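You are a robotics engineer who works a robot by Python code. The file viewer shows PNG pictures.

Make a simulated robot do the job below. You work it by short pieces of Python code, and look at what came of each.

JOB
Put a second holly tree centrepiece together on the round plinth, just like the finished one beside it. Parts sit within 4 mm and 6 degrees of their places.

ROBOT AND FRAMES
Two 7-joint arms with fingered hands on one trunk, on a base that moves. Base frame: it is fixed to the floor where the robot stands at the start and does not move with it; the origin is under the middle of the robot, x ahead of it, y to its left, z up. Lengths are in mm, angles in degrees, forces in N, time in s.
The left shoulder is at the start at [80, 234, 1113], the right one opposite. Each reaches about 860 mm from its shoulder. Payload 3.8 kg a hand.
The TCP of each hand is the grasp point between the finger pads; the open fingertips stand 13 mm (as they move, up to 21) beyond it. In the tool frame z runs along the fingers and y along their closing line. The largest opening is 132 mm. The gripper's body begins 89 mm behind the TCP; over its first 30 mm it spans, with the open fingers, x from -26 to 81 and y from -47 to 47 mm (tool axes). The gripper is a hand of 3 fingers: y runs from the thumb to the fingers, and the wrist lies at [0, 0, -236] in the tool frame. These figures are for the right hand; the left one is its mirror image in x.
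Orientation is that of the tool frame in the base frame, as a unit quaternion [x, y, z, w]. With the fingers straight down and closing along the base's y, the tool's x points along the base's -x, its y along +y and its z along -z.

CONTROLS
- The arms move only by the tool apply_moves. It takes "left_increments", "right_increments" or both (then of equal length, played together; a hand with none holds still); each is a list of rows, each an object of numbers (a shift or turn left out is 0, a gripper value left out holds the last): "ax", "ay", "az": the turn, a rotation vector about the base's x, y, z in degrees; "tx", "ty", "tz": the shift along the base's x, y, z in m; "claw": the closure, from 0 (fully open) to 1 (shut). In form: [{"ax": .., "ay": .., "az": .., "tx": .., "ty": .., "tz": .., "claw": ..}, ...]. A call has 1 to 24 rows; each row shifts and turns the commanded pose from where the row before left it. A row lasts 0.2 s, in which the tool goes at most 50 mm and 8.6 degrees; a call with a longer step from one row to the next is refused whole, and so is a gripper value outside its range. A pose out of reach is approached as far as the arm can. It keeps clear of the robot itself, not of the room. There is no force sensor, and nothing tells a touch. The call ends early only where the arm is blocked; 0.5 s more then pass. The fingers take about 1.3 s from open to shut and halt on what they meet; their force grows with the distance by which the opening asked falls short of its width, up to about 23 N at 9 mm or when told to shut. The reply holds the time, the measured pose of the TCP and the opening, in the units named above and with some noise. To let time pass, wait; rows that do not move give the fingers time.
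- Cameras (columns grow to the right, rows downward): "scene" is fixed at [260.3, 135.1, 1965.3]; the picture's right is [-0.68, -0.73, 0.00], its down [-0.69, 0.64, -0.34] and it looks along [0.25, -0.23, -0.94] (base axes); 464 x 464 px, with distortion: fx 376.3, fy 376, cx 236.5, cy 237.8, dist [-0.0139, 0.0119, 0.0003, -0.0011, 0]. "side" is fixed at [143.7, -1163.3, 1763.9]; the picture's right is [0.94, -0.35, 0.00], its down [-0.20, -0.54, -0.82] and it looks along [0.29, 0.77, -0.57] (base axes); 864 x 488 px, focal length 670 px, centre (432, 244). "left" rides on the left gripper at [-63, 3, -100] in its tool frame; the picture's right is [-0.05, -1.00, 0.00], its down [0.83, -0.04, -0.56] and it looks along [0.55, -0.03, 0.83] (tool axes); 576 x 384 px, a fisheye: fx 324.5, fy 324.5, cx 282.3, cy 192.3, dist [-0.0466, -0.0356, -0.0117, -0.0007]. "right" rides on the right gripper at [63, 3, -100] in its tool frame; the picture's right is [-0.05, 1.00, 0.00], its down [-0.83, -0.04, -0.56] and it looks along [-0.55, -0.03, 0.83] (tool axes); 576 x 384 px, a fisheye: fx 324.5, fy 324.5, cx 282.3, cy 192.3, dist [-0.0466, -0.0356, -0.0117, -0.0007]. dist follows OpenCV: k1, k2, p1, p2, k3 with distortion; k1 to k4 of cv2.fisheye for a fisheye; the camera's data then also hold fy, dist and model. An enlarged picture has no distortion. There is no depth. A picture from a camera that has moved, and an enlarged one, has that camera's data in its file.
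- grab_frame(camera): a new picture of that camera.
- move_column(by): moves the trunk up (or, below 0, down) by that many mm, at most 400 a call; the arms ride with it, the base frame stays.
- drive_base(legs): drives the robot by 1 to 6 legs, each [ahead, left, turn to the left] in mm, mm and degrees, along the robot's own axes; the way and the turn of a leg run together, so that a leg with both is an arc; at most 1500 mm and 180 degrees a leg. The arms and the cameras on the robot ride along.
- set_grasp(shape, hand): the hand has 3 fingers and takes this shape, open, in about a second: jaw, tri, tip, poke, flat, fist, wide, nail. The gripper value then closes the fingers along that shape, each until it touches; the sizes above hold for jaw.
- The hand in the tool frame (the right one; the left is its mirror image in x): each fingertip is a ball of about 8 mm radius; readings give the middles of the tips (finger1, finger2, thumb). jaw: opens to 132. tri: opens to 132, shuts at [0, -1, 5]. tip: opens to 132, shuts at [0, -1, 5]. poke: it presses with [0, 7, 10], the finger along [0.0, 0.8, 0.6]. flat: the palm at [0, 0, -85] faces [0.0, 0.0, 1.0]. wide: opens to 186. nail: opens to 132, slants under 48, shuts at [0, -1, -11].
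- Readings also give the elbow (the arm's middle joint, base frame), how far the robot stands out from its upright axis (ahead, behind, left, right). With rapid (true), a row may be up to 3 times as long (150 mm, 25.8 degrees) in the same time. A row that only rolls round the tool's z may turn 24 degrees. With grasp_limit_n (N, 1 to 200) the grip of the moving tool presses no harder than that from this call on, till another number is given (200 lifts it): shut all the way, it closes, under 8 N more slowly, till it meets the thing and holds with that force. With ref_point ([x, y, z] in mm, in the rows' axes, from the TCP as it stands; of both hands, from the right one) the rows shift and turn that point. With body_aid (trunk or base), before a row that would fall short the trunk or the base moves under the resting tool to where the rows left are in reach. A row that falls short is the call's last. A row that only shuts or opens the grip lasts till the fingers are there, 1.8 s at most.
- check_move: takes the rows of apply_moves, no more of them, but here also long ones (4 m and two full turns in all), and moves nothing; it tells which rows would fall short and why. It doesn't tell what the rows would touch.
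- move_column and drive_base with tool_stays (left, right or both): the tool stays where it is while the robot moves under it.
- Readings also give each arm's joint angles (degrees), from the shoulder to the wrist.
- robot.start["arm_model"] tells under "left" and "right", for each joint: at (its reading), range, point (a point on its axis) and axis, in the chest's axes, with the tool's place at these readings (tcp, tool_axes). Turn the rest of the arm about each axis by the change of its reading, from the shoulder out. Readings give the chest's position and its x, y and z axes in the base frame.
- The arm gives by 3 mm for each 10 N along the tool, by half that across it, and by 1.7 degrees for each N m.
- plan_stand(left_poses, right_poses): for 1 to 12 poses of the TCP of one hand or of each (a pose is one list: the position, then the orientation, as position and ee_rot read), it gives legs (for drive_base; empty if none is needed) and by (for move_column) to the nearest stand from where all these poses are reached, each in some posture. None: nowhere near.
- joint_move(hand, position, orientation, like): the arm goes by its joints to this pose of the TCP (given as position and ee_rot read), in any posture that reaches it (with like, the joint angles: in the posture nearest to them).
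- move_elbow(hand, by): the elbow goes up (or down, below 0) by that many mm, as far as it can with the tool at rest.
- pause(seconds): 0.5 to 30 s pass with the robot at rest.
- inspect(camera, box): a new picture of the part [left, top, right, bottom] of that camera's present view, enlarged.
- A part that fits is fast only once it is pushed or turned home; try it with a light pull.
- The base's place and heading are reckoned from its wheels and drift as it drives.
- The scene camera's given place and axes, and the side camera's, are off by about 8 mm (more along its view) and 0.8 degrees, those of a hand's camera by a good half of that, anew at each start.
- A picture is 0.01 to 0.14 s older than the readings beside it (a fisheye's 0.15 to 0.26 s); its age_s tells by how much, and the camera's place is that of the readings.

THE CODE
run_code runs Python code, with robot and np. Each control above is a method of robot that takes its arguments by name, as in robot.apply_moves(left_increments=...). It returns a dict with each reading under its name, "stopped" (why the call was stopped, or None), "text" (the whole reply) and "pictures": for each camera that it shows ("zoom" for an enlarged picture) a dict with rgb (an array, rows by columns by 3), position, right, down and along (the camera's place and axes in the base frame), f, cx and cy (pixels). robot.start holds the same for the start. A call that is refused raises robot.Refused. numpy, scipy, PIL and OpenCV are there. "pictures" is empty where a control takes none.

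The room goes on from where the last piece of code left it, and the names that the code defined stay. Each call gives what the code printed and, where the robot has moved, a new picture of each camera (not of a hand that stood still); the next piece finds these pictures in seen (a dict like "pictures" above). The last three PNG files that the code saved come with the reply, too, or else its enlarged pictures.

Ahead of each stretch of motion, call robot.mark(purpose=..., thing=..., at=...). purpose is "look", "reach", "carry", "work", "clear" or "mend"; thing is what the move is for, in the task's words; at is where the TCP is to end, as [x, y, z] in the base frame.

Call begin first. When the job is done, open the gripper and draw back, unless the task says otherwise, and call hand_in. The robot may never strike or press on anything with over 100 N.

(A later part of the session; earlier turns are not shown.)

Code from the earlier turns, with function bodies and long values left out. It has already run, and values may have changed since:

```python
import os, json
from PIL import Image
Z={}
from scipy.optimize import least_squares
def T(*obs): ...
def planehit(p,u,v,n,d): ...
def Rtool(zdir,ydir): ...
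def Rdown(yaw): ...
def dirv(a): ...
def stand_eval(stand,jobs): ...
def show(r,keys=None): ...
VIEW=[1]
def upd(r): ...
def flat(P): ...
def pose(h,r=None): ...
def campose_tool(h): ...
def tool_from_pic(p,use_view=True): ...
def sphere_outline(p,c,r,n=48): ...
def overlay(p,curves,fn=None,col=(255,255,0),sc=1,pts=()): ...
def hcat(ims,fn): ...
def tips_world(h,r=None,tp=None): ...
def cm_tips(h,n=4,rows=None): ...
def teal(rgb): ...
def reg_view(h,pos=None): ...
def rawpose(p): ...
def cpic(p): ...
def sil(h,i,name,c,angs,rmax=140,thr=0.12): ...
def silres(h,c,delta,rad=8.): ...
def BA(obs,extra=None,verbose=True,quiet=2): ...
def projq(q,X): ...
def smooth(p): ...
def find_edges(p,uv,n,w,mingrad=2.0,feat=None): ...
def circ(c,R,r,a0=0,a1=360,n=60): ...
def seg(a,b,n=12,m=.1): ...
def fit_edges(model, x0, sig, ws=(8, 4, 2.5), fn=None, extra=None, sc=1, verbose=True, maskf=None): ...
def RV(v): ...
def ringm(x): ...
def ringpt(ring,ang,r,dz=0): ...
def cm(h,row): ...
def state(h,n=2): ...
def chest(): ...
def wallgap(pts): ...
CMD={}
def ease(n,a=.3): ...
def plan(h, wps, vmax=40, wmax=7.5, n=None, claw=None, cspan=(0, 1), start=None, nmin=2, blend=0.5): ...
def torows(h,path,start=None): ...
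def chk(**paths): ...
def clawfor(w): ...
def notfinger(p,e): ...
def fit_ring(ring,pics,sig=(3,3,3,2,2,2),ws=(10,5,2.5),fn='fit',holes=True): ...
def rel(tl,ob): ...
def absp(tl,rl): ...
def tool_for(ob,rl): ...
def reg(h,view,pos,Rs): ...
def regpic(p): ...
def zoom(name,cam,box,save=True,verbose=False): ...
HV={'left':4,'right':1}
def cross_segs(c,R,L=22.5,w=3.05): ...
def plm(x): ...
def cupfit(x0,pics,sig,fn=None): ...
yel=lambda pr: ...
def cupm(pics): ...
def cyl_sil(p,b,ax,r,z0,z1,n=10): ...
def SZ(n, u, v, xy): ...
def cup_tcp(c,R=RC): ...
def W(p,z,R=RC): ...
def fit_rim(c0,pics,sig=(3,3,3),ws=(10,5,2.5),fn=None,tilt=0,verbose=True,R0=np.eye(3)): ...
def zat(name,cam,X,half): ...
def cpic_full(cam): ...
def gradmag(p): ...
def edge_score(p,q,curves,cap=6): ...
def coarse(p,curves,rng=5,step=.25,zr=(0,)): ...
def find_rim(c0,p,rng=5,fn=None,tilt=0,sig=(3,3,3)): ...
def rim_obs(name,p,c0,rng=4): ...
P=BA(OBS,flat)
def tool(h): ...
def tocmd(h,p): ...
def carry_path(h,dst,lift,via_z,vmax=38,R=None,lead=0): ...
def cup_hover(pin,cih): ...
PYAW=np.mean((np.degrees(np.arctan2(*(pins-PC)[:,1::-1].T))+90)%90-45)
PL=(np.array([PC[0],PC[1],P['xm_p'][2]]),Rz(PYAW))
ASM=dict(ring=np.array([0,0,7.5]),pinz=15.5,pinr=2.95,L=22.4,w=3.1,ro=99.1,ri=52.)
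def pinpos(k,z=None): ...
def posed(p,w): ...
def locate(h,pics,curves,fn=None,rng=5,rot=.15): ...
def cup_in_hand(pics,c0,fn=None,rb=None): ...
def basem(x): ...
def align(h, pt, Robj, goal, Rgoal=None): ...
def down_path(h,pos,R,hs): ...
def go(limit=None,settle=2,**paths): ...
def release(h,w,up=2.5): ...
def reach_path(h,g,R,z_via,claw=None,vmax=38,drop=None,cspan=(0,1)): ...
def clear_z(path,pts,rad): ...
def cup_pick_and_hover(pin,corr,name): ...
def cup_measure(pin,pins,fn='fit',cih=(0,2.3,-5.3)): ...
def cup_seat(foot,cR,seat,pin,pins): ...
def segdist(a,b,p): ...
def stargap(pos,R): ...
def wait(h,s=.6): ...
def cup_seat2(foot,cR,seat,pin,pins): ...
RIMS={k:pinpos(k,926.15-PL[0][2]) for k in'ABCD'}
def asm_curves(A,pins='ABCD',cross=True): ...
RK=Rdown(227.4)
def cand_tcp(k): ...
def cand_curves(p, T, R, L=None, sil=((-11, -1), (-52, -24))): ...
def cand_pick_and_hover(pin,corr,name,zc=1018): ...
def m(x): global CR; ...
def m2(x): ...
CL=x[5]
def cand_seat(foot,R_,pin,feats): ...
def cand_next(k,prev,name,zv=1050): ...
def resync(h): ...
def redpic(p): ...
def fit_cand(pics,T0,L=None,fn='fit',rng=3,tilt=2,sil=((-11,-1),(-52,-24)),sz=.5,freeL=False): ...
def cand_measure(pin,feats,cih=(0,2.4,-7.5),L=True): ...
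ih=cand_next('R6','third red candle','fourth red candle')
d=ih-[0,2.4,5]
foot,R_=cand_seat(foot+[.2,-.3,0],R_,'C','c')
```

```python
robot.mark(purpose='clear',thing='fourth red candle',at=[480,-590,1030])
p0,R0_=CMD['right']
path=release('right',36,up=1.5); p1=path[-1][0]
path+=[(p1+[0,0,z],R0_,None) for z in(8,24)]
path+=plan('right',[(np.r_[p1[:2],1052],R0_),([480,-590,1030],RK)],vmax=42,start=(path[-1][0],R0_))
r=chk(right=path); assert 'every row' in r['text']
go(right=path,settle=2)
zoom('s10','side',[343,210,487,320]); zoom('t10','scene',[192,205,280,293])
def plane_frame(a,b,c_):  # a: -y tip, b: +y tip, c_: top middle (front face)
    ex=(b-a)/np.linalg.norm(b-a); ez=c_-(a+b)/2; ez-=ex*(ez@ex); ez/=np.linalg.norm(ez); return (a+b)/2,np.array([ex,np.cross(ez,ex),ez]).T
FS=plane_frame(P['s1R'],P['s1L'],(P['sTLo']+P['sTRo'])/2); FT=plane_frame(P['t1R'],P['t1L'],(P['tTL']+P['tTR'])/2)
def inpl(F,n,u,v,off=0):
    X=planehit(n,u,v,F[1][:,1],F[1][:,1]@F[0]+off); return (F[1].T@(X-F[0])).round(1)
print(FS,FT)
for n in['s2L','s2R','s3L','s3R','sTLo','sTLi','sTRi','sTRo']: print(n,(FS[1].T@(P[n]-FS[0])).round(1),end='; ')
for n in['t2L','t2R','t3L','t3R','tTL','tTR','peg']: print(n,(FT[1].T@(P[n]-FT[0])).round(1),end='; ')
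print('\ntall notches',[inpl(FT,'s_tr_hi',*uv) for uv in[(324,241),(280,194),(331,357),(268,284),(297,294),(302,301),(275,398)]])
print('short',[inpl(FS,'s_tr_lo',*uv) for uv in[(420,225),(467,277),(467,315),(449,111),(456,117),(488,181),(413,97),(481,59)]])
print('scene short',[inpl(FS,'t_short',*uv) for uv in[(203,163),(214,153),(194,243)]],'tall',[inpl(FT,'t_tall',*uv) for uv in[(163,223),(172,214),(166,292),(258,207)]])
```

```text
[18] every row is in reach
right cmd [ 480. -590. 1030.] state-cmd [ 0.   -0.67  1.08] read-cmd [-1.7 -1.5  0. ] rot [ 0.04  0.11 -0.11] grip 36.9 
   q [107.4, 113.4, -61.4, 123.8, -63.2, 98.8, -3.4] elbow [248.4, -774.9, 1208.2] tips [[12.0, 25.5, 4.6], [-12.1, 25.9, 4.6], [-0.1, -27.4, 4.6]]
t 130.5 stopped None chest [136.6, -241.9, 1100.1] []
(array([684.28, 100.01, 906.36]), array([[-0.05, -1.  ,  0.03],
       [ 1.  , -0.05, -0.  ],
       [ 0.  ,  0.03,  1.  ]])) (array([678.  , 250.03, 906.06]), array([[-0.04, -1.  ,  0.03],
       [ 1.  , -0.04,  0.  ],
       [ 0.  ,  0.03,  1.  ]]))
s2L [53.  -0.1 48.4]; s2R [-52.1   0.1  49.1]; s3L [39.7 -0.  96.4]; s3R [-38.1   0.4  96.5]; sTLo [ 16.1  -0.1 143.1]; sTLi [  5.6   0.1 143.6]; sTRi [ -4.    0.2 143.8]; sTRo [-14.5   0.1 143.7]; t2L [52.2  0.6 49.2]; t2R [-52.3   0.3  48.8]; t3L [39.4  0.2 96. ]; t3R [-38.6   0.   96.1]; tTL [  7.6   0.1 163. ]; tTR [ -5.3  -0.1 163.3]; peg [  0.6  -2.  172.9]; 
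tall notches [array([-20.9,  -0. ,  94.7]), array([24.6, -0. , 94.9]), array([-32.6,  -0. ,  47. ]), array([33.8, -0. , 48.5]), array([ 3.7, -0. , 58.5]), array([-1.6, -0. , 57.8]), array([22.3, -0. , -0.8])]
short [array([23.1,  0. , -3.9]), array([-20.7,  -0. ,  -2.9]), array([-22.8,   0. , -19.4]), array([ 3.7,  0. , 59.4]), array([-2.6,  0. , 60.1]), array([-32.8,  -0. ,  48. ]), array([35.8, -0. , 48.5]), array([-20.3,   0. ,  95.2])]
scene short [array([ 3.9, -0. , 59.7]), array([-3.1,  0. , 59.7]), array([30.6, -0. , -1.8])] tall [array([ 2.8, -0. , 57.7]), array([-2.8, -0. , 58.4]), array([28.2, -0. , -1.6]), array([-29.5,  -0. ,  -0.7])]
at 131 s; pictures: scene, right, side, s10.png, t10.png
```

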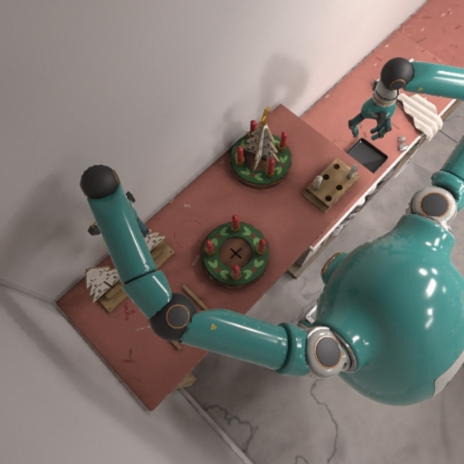

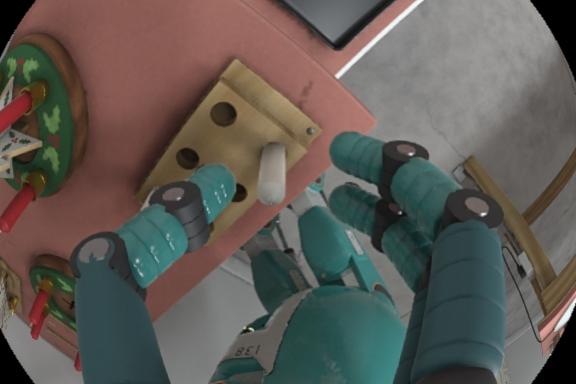

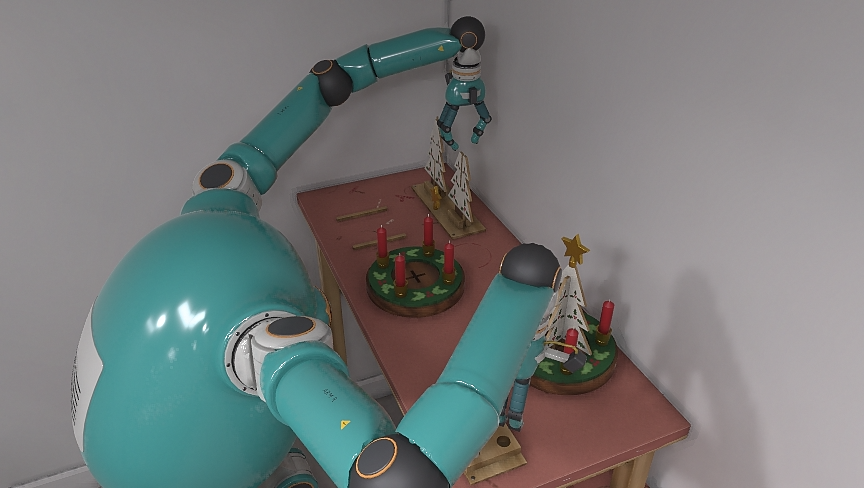

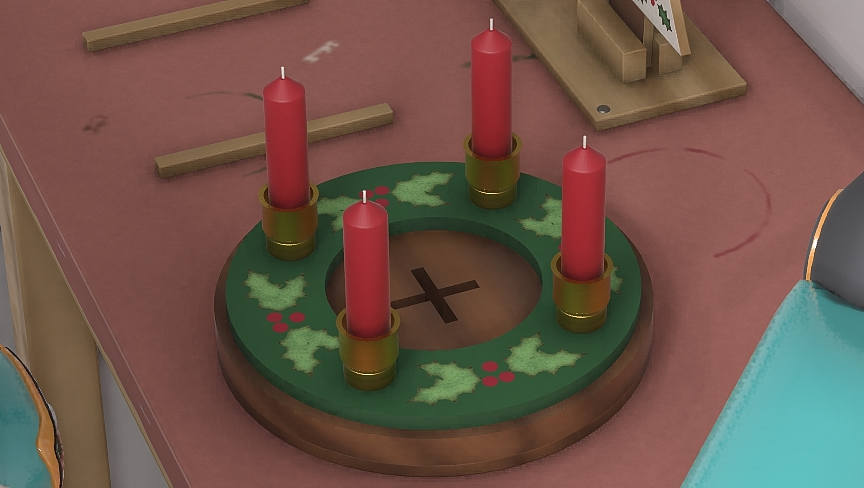

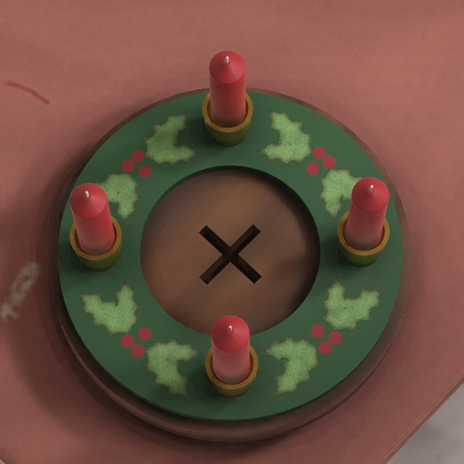

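```python
for k,a_,b_ in[('A',(585,137),(227,57)),('B',(491,19),(87,194)),('C',(364,191),(372,185)),('D',(282,68),(230,325))]:
    X,e=T(('s10',*a_),('t10',*b_)); print(k,X,X[:2]-RIMS[k][:2],e.max().round(2))
G=dict(w1=65,w2=52.3,w3=39,h2=48.3,h3=96.3,n1=33.5,n2=22,th=5.,tw=22,hb=-38.3,ws=15.2,hs=143.6,sws=3.6,hss=59.5,wt=6.5,ht=163.2,swt=2.9,hst=58.2)
def outline(kind,G,trunk=True):
    g=G; segs=[]
    for s in(1,-1):
        top=(g['ws'],g['hs']) if kind=='short' else (g['wt'],g['ht'])
        pts=[(g['tw'],0),(g['w1'],0),(g['n1'],g['h2']),(g['w2'],g['h2']),(g['n2'],g['h3']),(g['w3'],g['h3']),top]
        if kind=='short': pts+=[(g['sws'],g['hs']),(g['sws'],g['hss'])]
        ed=list(zip(pts[:-1],pts[1:]))
        if kind=='tall': ed+=[((g['swt'],g['hst']),(g['swt'],0)),((g['swt'],0),(g['tw'],0))]
        if trunk: ed+=[((g['tw'],0),(g['tw'],g['hb'] if trunk is True else trunk))]
        if trunk is True: ed+=[((g['tw'],g['hb']),(0 if kind=='short' else 4,g['hb']))]
        segs+=[((s*a[0],a[1]),(s*b[0],b[1])) for a,b in ed]
    return segs
NPT={}
def plate_curves(p,F,kind,G,trunk=True,both=False,keep=None):
    q=p['q'] if 'q' in p else cpic(p); sg=np.sign((q['position']-F[0])@F[1][:,1]); o=[]
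    for side in([1,-1] if both else [sg]):
        for i,(a,b) in enumerate(outline(kind,G,trunk)):
            if keep and not keep(a,b): continue
            n=NPT.setdefault((kind,str(trunk),i),max(3,int(np.hypot(a[0]-b[0],a[1]-b[1])/4)))
            o.append((p,*seg(F[0]+F[1]@[a[0],side*G['th']/2,a[1]],F[0]+F[1]@[b[0],side*G['th']/2,b[1]],n,.12)))
    return o
def white(p):
    a=p['rgb'].astype(float); q={k:v for k,v in p.items() if not k.startswith('_')}; notfinger(p,np.zeros((1,2))); q['_m']=p['_m']
    return q
FS=(FS[0]-FS[1][:,1]*2.5,FS[1]); FT=(FT[0]-FT[1][:,1]*2.5,FT[1])
keys=['w1','w2','w3','h2','h3','n1','n2','tw','ws','hs','sws','wt','ht','swt']
def mv(F,x): return F[0]+x[:3],RV(x[3:6])@F[1]
def m(x):
    g=dict(G,**dict(zip(keys,x[12:]))); o=[]
    for n in['s_tr_lo','s_tr_hi','t_short','t_tall']:
        o+=plate_curves(Z[n],mv(FS,x[:6]),'short',g,-14)+plate_curves(Z[n],mv(FT,x[6:12]),'tall',g,-14)
    return o
x=fit_edges(m,np.r_[np.zeros(12),[G[k] for k in keys]],[1,1,1,.5,.5,.5]*2+[1]*len(keys),ws=(3,2.5,2),fn='fit')
G.update(zip(keys,x[12:])); FS=mv(FS,x[:6]); FT=mv(FT,x[6:12]); print({k:round(float(v),1) for k,v in G.items()}); print(FS,FT)
Image.open('fit.png').resize((1992,366)).save('fit.png')
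```

```text
A [ 561.64 -137.25  998.41] [-0.11 -0.81] 0.02
B [556.13 -30.55 998.02] [-1.08 -0.08] 0.48
C [ 455.76 -141.85  998.88] [-0.02 -0.87] 0.15
D [451.66 -35.68 998.23] [ 0.42 -0.66] 0.53
n 921 inl 0.99 med 0.13 x [ -0.07   0.27  -0.4   -0.22  -0.08  -0.17  -0.08   0.01  -0.5   -0.24  -0.21  -0.14  66.18  53.21  39.04  48.93  96.    32.2   21.09  22.63  15.45
 144.05   3.27   7.21 163.27   3.04] sd [0.09 0.14 0.17 0.08 0.05 0.07 0.07 0.12 0.15 0.07 0.05 0.06 0.21 0.2  0.16 0.16 0.2  0.2  0.2  0.2  0.23 0.32 0.06 0.34 0.53 0.11]
{'w1': 66.2, 'w2': 53.2, 'w3': 39.0, 'h2': 48.9, 'h3': 96.0, 'n1': 32.2, 'n2': 21.1, 'th': 5.0, 'tw': 22.6, 'hb': -38.3, 'ws': 15.4, 'hs': 144.1, 'sws': 3.3, 'hss': 59.5, 'wt': 7.2, 'ht': 163.3, 'swt': 3.0, 'hst': 58.2}
(array([686.71, 100.39, 905.89]), array([[-0.04, -1.  ,  0.03],
       [ 1.  , -0.04,  0.  ],
       [-0.  ,  0.03,  1.  ]])) (array([680.42, 250.15, 905.48]), array([[-0.04, -1.  ,  0.03],
       [ 1.  , -0.04,  0.  ],
       [-0.  ,  0.03,  1.  ]]))
at 131 s; pictures: fit.png
```

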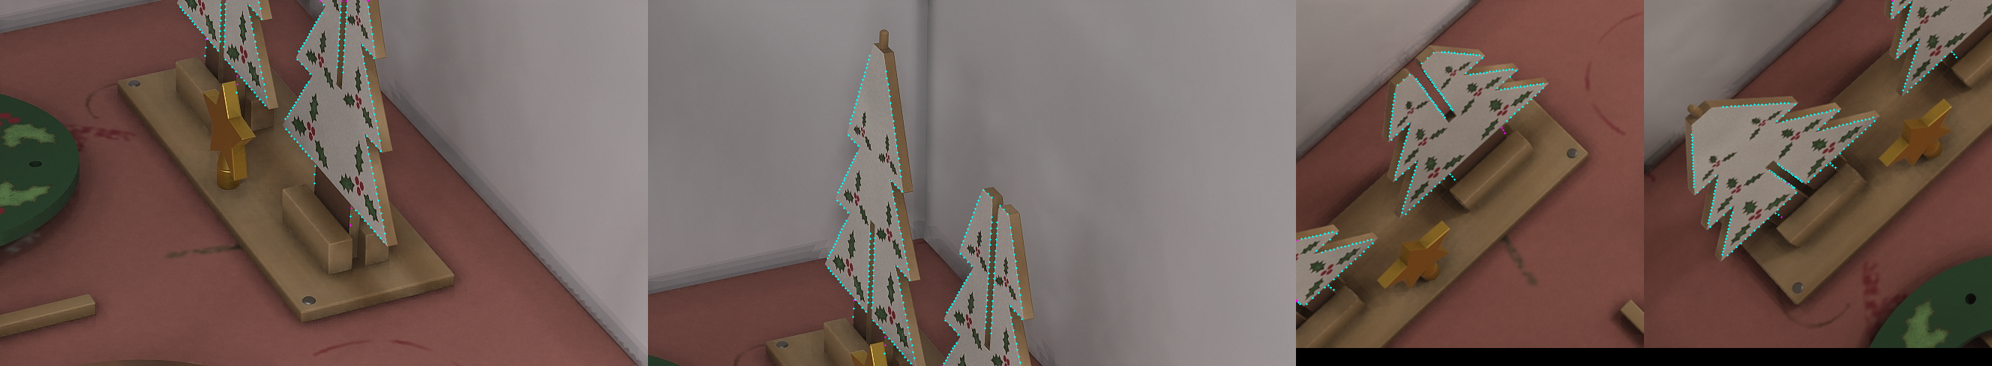

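```python
resync('left'); VIEW[0]+=1; HV['left']=VIEW[0]; reg('left',VIEW[0],CMD['left'][0],[pose('left')[1]]); print(CMD['left'][0],pose('left')[0])
zoom('l9','left',[230,0,330,200],save=False); zat('l9_top','left',[690,101,1050],50); zoom('l9_w','left',[120,0,460,340],save=False)
topk=lambda a,b: min(a[1],b[1])>=95 and a[1]!=b[1] and abs(a[0])>5 or (a[1]==b[1] and a[1]>140)
def cross_edges(p,F,kind,G,pts):
    return [(p,*seg(F[0]+F[1]@[s,-G['th']/2,h],F[0]+F[1]@[s,G['th']/2,h],5,.2)) for s,h in pts]
def m(x):
    F=mv(FS,x); g=dict(G,th=x[6]); o=[]
    for n in['l9_top','l9']:
        p=Z[n]; o+=plate_curves(p,F,'short',g,False,both=True,keep=lambda a,b:(a[0]>5 and a[1]!=b[1]) or (a[1]==b[1] and a[1]>140))
        o+=cross_edges(p,F,'short',g,[(g['ws'],g['hs']),(-g['ws'],g['hs']),(g['sws'],g['hs']),(-g['sws'],g['hs']),(g['w3'],g['h3']),(g['w2'],g['h2'])])
    return o
x=fit_edges(m,np.r_[np.zeros(6),5],[1.5,1.5,.7,.2,.3,.3,.3],ws=(14,7,4,2.5),fn='fit',maskf=notfinger)
FS1=mv(FS,x); print(FS1[0]+FS1[1][:,2]*118, FS[0]+FS[1][:,2]*118)
```

```text
[ 690.58  100.92 1084.79] [ 692.   101.5 1084.2]
n 118 inl 0.77 med 0.36 x [-0.08  0.96 -0.38  0.42  0.04  0.02  7.01] sd [0.16 0.15 0.2  0.07 0.06 0.09 0.06]
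[ 690.06  100.87 1023.47] [ 690.06  100.78 1023.84]
at 131 s; pictures: scene, side, fit.png
```

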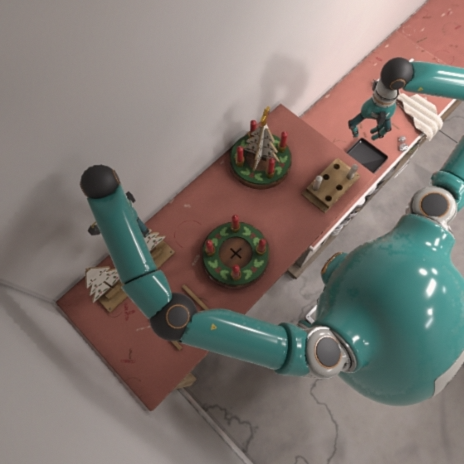

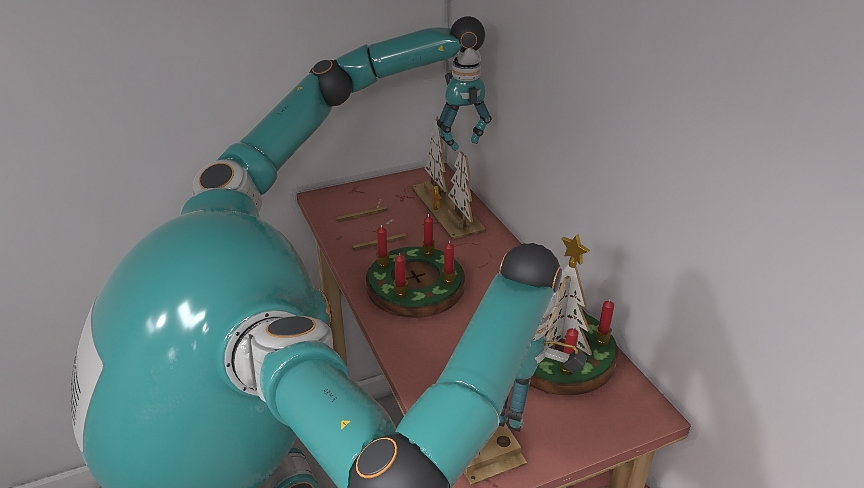

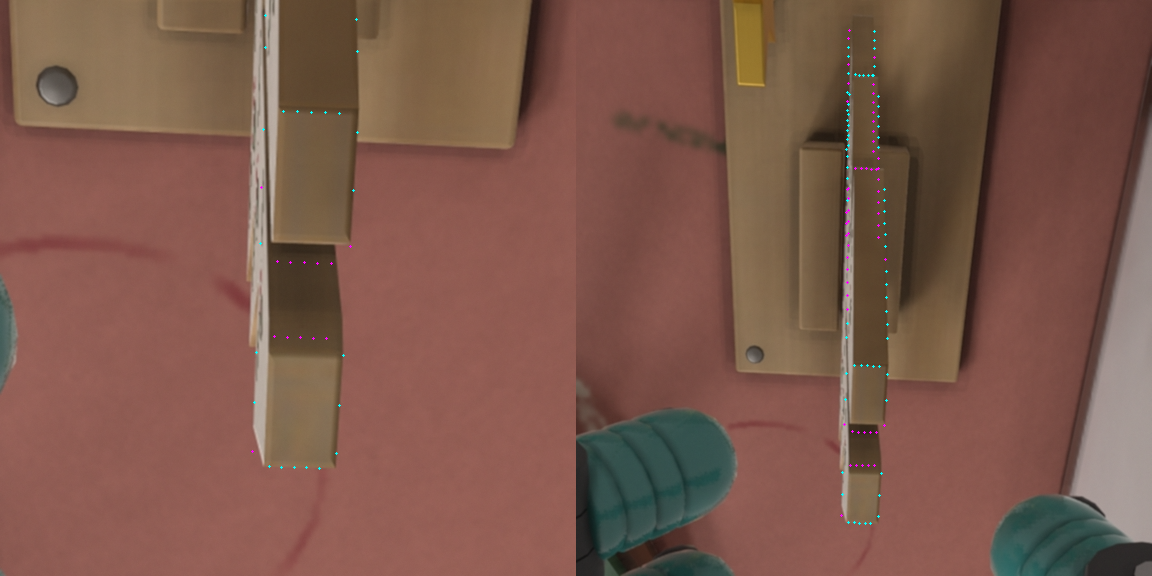

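```python
G.update(th=5.9,swm=4.7)
FS=(FS[0]-FS[1][:,1]*.45,FS[1]); FT=(FT[0]-FT[1][:,1]*.45,FT[1])
def prongs(p,F,g):
    o=cross_edges(p,F,'short',g,[(g['ws'],g['hs']),(-g['ws'],g['hs']),(g['swm'],g['hs']),(-g['swm'],g['hs'])])
    for sd in(1,-1):
        f=lambda s,h: F[0]+F[1]@[s,sd*g['th']/2,h]
        o+=[(p,*seg(f(s*g['swm'],g['hs']),f(s*g['ws'],g['hs']),6,.1)) for s in(1,-1)]
    return o
def m(x):
    F=mv(FS,x); g=dict(G,th=x[6],ws=x[7],swm=x[8]); o=prongs(Z['l9_top'],F,g)
    for sd in(1,-1): o.append((Z['l9_top'],*seg(F[0]+F[1]@[g['ws'],sd*g['th']/2,g['hs']],F[0]+F[1]@[g['w3'],sd*g['th']/2,g['h3']],20,.03)))
    return o
x=fit_edges(m,np.r_[0,.5,-.4,0,0,0,5.9,15.2,4.7],[1.5,1.5,.3,.1,.1,.3,.3,.5,.5],ws=(12,7,4,2.5),fn='fit',maskf=notfinger)
G.update(th=x[6],swm=x[8]); FS1=mv(FS,x); print(FS1[0]+FS1[1][:,2]*118, FS[0]+FS[1][:,2]*118)
gR=Rtool(-FS1[1][:,2],FS1[1][:,1]); g=FS1[0]+FS1[1][:,2]*122.5+gR[:,1]*.4; print(g,gR)
down=plan('left',[(g-gR[:,2]*30,gR),(g,gR)],vmax=18)
up=g-gR[:,2]*45; RP=Rdown(90+PYAW); ax_=dirv(PYAW); hv=np.r_[PL[0][:2],up[2]]
route=[(g-gR[:,2]*z,gR,None) for z in(5,14,27)]+plan('left',[(up+[0,-8,4],gR),([676,-10,up[2]+4],Rdown(130)),(hv+ax_*160+[0,0,4],RP),(hv+ax_*60,RP),(hv-[0,0,14],RP)],vmax=30,wmax=8,start=(g-gR[:,2]*27,gR))
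for p_,R_,_ in route: print(p_.round(0),round(np.degrees(np.arctan2(R_[1,1],R_[0,1]))),'gap to candles',[round(min(np.linalg.norm((p_+R_[:,0]*s-RIMS[k])[:2]) for s in np.linspace(-66,66,23))-13) for k in'AB'])
chk(left=down[-1:]+route);
```

```text
n 52 inl 0.98 med 0.23 x [ 0.06 -0.11 -0.39  0.01 -0.   -0.06  6.01 15.39  4.89] sd [0.12 0.15 0.15 0.05 0.05 0.07 0.03 0.05 0.05]
[ 690.57  100.68 1023.44] [ 690.51  100.8  1023.83]
[ 690.3   100.68 1027.95] [[ 0.04 -1.   -0.03]
 [-1.   -0.04 -0.  ]
 [ 0.    0.03 -1.  ]]
[ 690.  101. 1033.] -178 gap to candles [203, 138]
[ 691.  101. 1042.] -178 gap to candles [203, 138]
[ 691.  101. 1055.] -178 gap to candles [203, 138]
[ 691.   98. 1064.] -178 gap to candles [201, 137]
[ 691.   88. 1076.] -180 gap to candles [192, 131]
[ 689.   74. 1077.] 173 gap to candles [174, 116]
[ 686.   59. 1077.] 165 gap to candles [157, 102]
[ 684.   44. 1077.] 158 gap to candles [141, 90]
[ 682.   29. 1077.] 150 gap to candles [126, 79]
[ 680.   14. 1077.] 142 gap to candles [112, 70]
[ 677.   -1. 1077.] 135 gap to candles [100, 62]
[ 675.  -15. 1077.] 127 gap to candles [89, 57]
[ 673.  -29. 1077.] 120 gap to candles [79, 54]
[ 671.  -43. 1077.] 112 gap to candles [71, 52]
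[ 668.  -56. 1077.] 104 gap to candles [64, 50]
[ 663.  -66. 1077.] 97 gap to candles [59, 46]
[ 648.  -77. 1076.] 92 gap to candles [47, 42]
[ 620.  -81. 1075.] 92 gap to candles [40, 40]
[ 592.  -82. 1074.] 92 gap to candles [40, 40]
[ 563.  -83. 1071.] 92 gap to candles [40, 40]
[ 535.  -84. 1066.] 92 gap to candles [40, 40]
[ 515.  -85. 1061.] 92 gap to candles [40, 40]
[ 506.  -86. 1059.] 92 gap to candles [40, 40]
[24] every row is in reach
at 131 s; pictures: scene, side, fit.png
```

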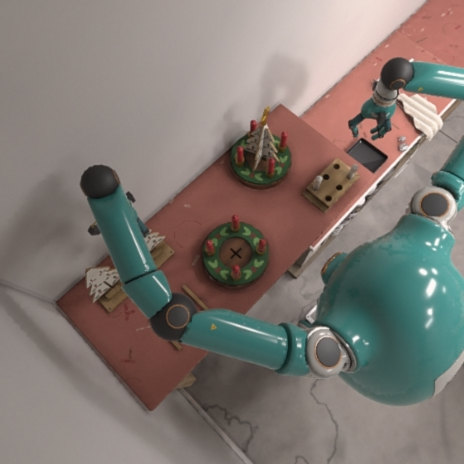

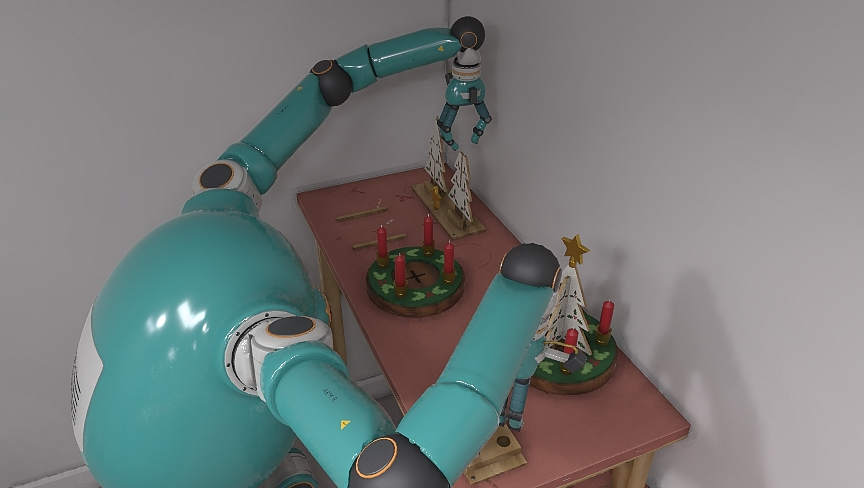

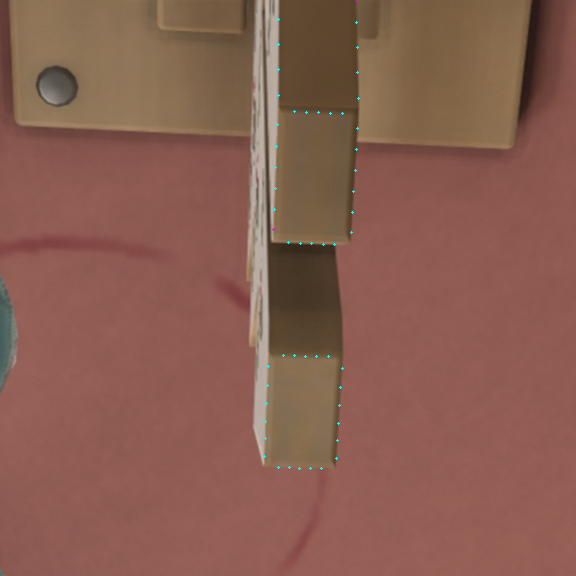

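```python
robot.mark(purpose='reach',thing='short tree half (slot at the top)',at=g.round(1).tolist())
down=plan('left',[(g-gR[:,2]*30,gR),(g,gR)],vmax=18,claw=clawfor(24))
r=go(left=down+[(g,gR,None),(g,gR,1.0)],settle=1)
zoom('l10','left',[190,0,380,300]); zoom('s11','side',[395,135,539,245]);
```

```text
left cmd [ 690.3   100.68 1027.95] state-cmd [ 0.03 -0.01 -0.04] read-cmd [0.5  0.82 0.35] rot [ 0.16 -0.33  0.11] grip 0.8 
   q [123.5, 64.8, -83.5, 62.2, -75.0, 100.7, 24.0] elbow [413.1, 178.6, 1206.9] tips [[-12.0, 4.2, 4.5], [12.0, 4.3, 3.5], [0.4, -6.2, 2.3]]
t 133.8 stopped None chest [136.7, -241.9, 1100.1] []
at 134 s; pictures: scene, left, side, l10.png, s11.png
```

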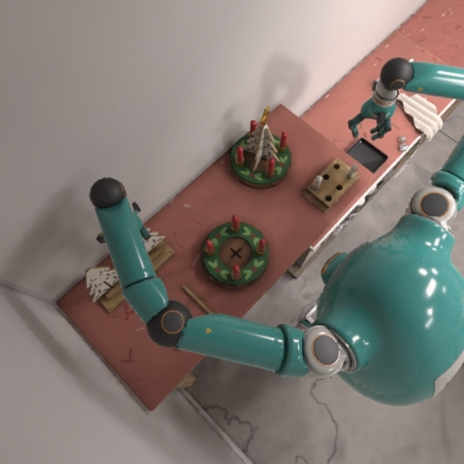

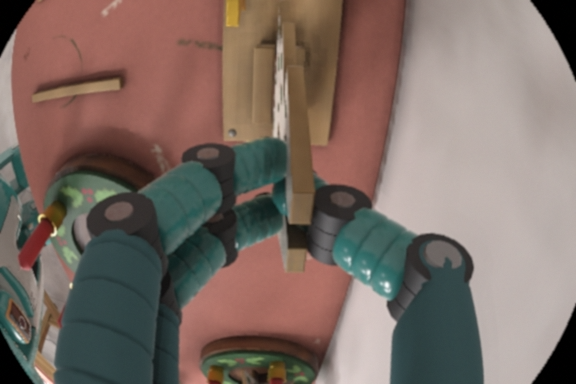

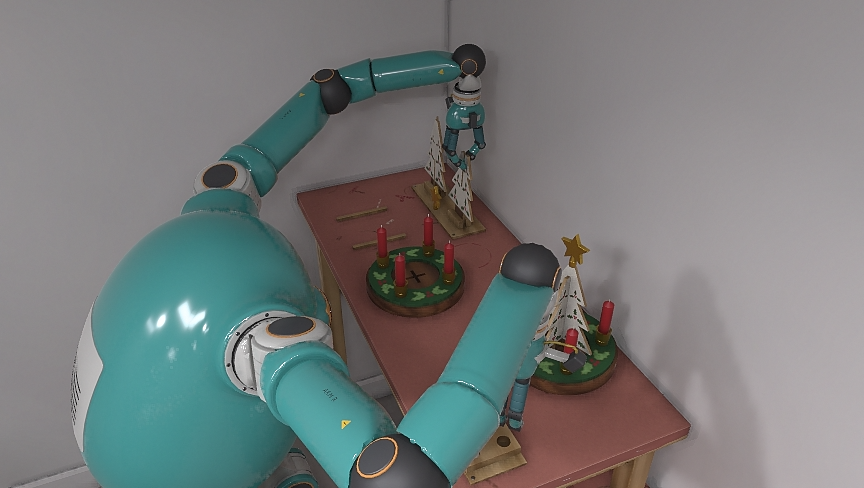

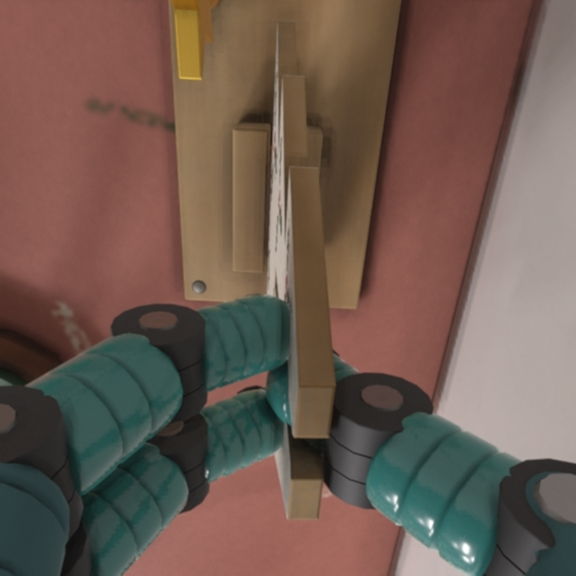

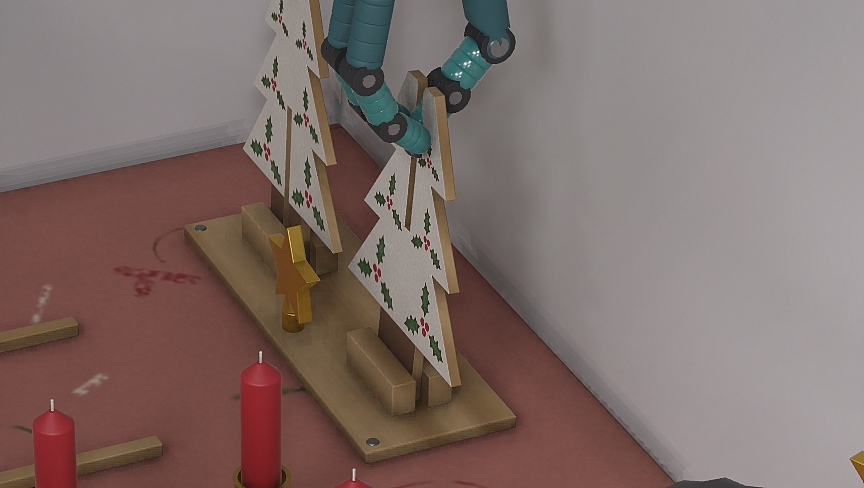

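```python
robot.mark(purpose='mend',thing='short tree half (slot at the top)',at=[688,124,972])
p0,R0_=CMD['left']
r=go(left=[(p0,R0_,clawfor(28))],settle=2)
zoom('l11','left',[190,0,380,300]); zoom('s12','side',[395,135,539,245],save=False); zoom('t12','scene',[110,218,187,295],save=False)
def m(x):
    F=mv(FS1,x); return plate_curves(Z['s12'],F,'short',G,False,keep=lambda a,b:max(a[1],b[1])<100)+plate_curves(Z['t12'],F,'short',G,False,keep=lambda a,b:max(a[1],b[1])<50)+hand_curves(Z['l11'],F,'short',G)
def hand_curves(p,F,kind,g,top=True):
    q=p['q'] if 'q' in p else cpic(p); c=F[1].T@(q['position']-F[0]); s=np.sign(c[0]); f=lambda a,y: F[0]+F[1]@[s*a[0],y*g['th']/2,a[1]]
    tp=(g['ws'],g['hs']) if kind=='short' else (g['wt'],g['ht']); o=[]
    for a,b,fr in[((g['w3'],g['h3']),tp,1),((g['w2'],g['h2']),(g['n2'],g['h3']),.45),((g['w1'],0),(g['n1'],g['h2']),.3)]:
        b=np.array(a)+(np.array(b)-a)*fr
        o+=[(p,*seg(f(a,y),f(b,y),int(24*fr),.05)) for y in(1,-1)]+[(p,*seg(f(a,-1),f(a,1),4,.25))]
    if top: o.append((p,*seg(f(tp,-1),f(tp,1),4,.25)))
    return o
x=fit_edges(m,np.zeros(6),[1.5,1.5,1,.5,2,.7],ws=(8,5,3,2),fn='fit',maskf=notfinger); FS2=mv(FS1,x); print(FS2)
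```

```text
left cmd [ 690.3   100.68 1027.95] state-cmd [ 0.03 -0.18 -0.12] read-cmd [0.8  0.72 0.55] rot [0.15 0.15 0.02] grip 28.3 
   q [123.5, 64.4, -83.6, 61.5, -74.9, 101.1, 23.6] elbow [414.3, 178.6, 1206.0] tips [[-12.0, 22.2, 5.0], [12.1, 22.2, 5.0], [-0.0, -23.3, 3.6]]
t 135.9 stopped None chest [136.6, -242.0, 1100.1] []
n 162 inl 0.74 med 0.54 x [ 0.82 -0.1  -0.02  0.08 -0.12  0.29] sd [0.14 0.14 0.26 0.11 0.06 0.13]
(array([688.04, 100.2 , 905.47]), array([[-0.05, -1.  ,  0.03],
       [ 1.  , -0.05,  0.  ],
       [-0.  ,  0.03,  1.  ]]))
at 136 s; pictures: scene, left, side, l11.png, fit.png
```

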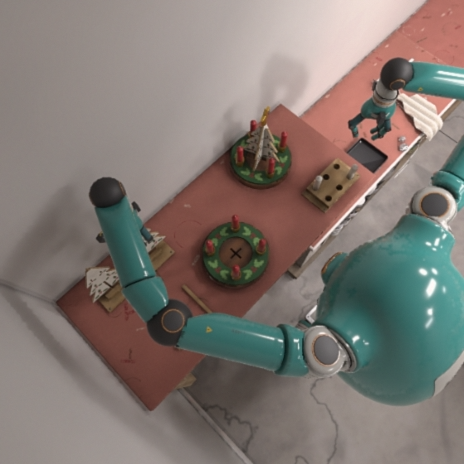

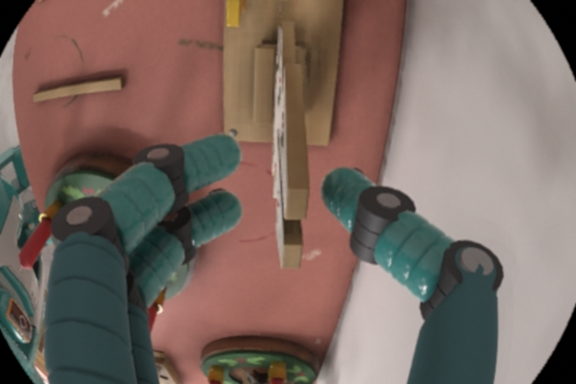

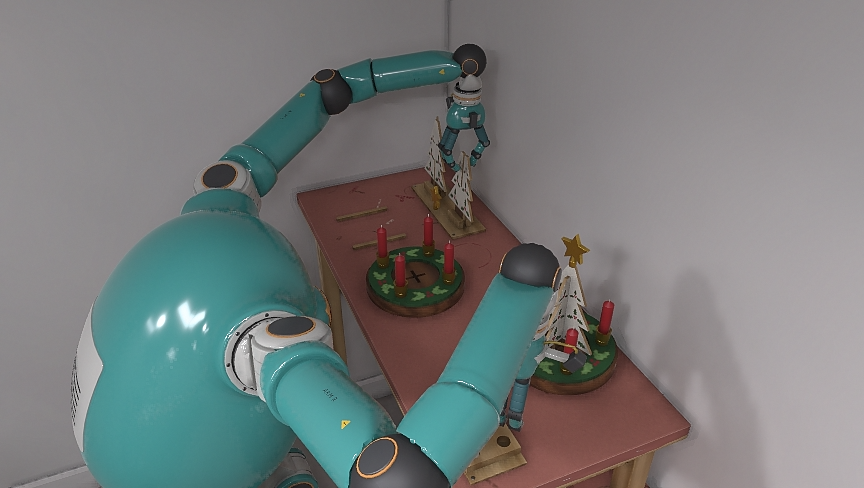

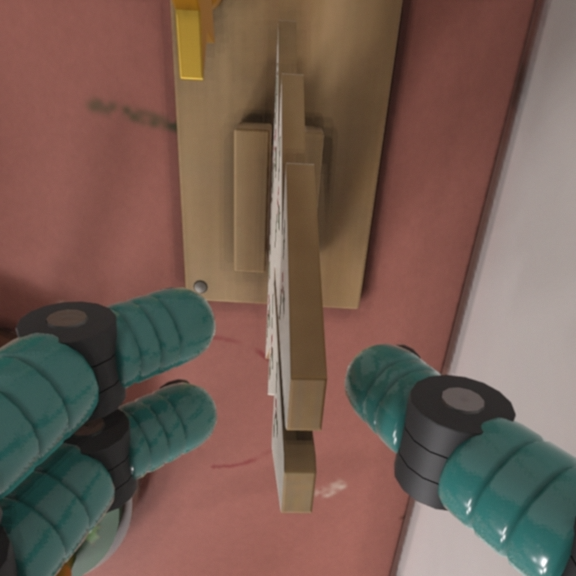

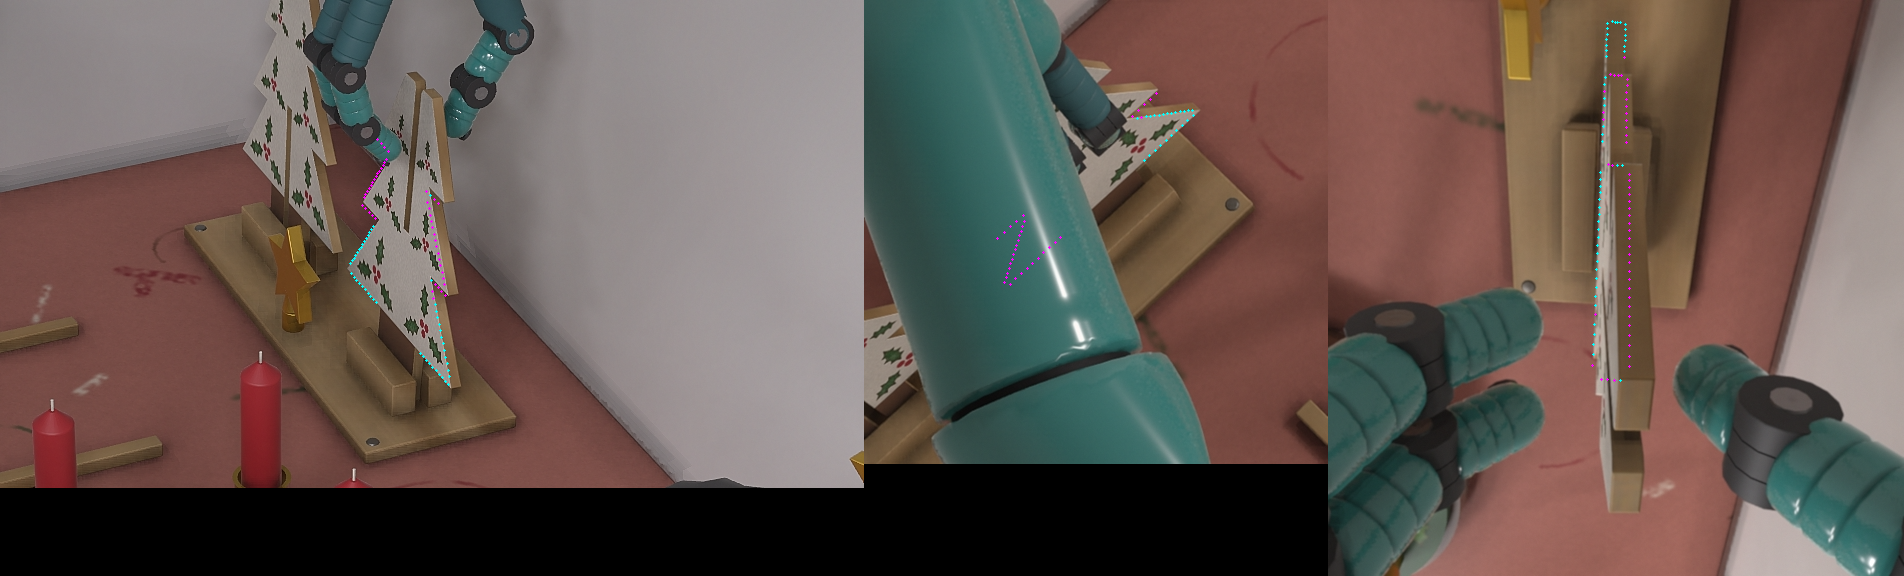

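```python
def pnp(F,obs,sig=(5,5,2,3,3,3)):
    qs=[cpic(Z[o[0]] if isinstance(o[0],str) else o[0]) for o in obs]
    def f(x):
        Fx=mv(F,x); return np.r_[np.ravel([projq(q,(Fx[0]+Fx[1]@np.array(o[1],float))[None])[0]-o[2] for q,o in zip(qs,obs)]),x/np.array(sig)]
    s=least_squares(f,np.zeros(6)); print('pnp',s.x,'res',np.abs(s.fun[:-6]).max().round(1)); return mv(F,s.x)
g_=G
FS2=pnp(FS1,[('l11',(g_['ws'],3,g_['hs']),(291,378)),('l11',(g_['ws'],-3,g_['hs']),(326,378)),('l11',(g_['w3'],3,g_['h3']),(286,164)),('l11',(g_['w3'],-3,g_['h3']),(313,164)),('l11',(g_['w2'],3,g_['h2']),(283,75)),('l11',(g_['w1'],3,0),(277,22)),('l11',(-g_['ws'],3,g_['hs']),(280,512)),('s12',(-g_['w1'],3,0),(451,387)),('s12',(g_['w1'],3,0),(349,268))])
def m(x):
    F=mv(FS2,x); return plate_curves(Z['s12'],F,'short',G,False)+plate_curves(Z['t12'],F,'short',G,False,keep=lambda a,b:max(a[1],b[1])<50)+hand_curves(Z['l11'],F,'short',G)
x=fit_edges(m,np.zeros(6),[1.5,1.5,1,.5,2,.7],ws=(3,2.5,2),fn='fit',maskf=notfinger); FS2=mv(FS2,x); print(FS2)
```

```text
pnp [ 0.16 -0.35  0.55 -0.43  1.7  -0.1 ] res 1.9
n 276 inl 0.96 med 0.15 x [ 0.21  0.34 -0.05  0.3  -0.01  0.12] sd [0.08 0.14 0.14 0.07 0.04 0.07]
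(array([687.59, 100.3 , 906.  ]), array([[-0.04, -1.  ,  0.06],
       [ 1.  , -0.04,  0.01],
       [-0.  ,  0.06,  1.  ]]))
at 136 s; pictures: fit.png
```

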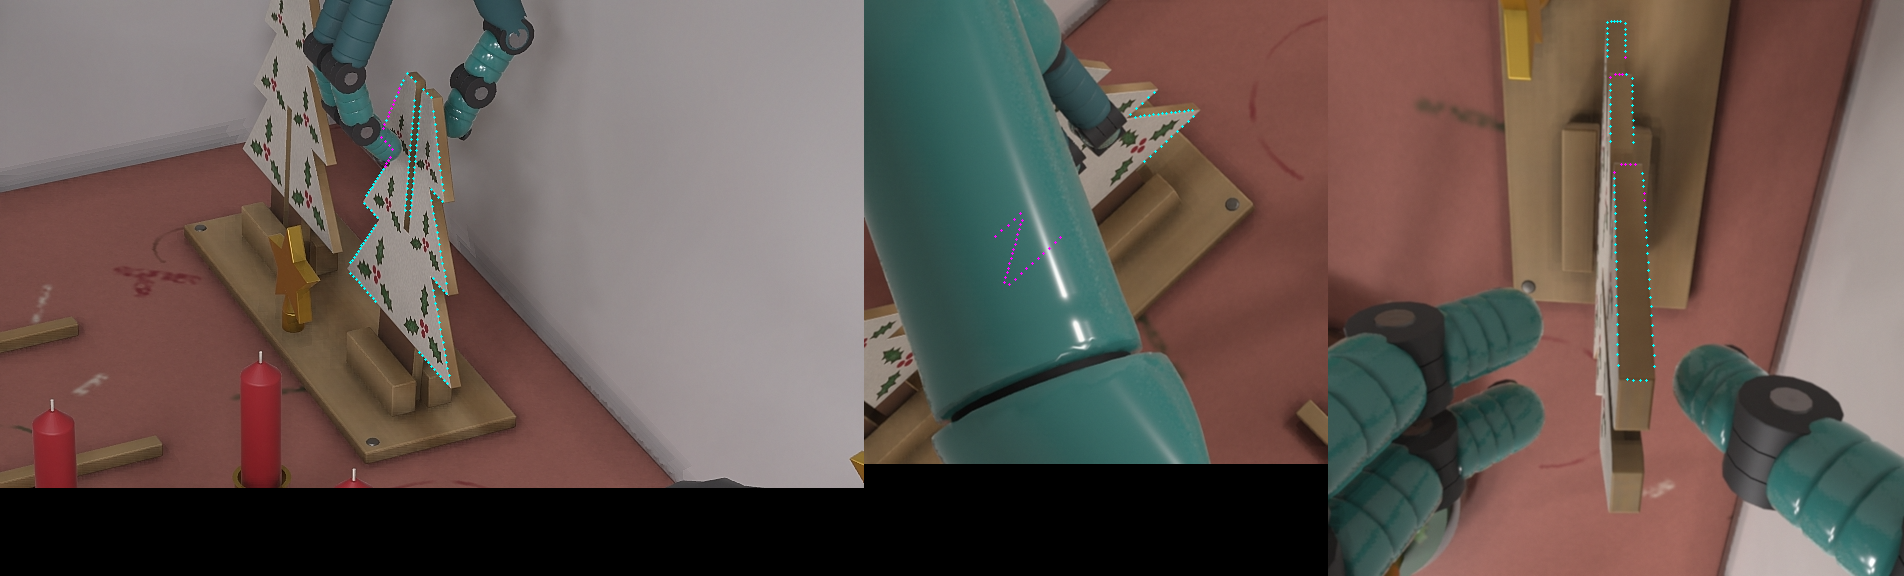

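```python
gR=Rtool(-FS2[1][:,2],FS2[1][:,1]); g=FS2[0]+FS2[1]@[24,.6,66.8]; print(g)
robot.mark(purpose='reach',thing='short tree half (slot at the top)',at=g.round(1).tolist())
down=plan('left',[(g,gR)],vmax=16)
r=go(left=down+[(g,gR,None),(g,gR,1.0)],settle=1)
zoom('l12','left',[190,0,380,330]); zoom('s13','side',[395,135,539,245]);
```

```text
[689.84 124.62 972.64]
left cmd [689.84 124.62 972.64] state-cmd [ 0.16  0.21 -0.39] read-cmd [-0.54 -0.32 -0.94] rot [-0.07  0.08  0.08] grip 3.9 
   q [117.5, 65.8, -84.1, 62.3, -75.6, 96.9, 21.1] elbow [412.1, 191.2, 1180.3] tips [[-12.0, 6.7, 5.1], [12.0, 6.7, 5.2], [-0.3, -9.7, 3.2]]
t 139.0 stopped None chest [136.6, -242.0, 1100.1] []
at 139 s; pictures: scene, left, side, l12.png, s13.png
```

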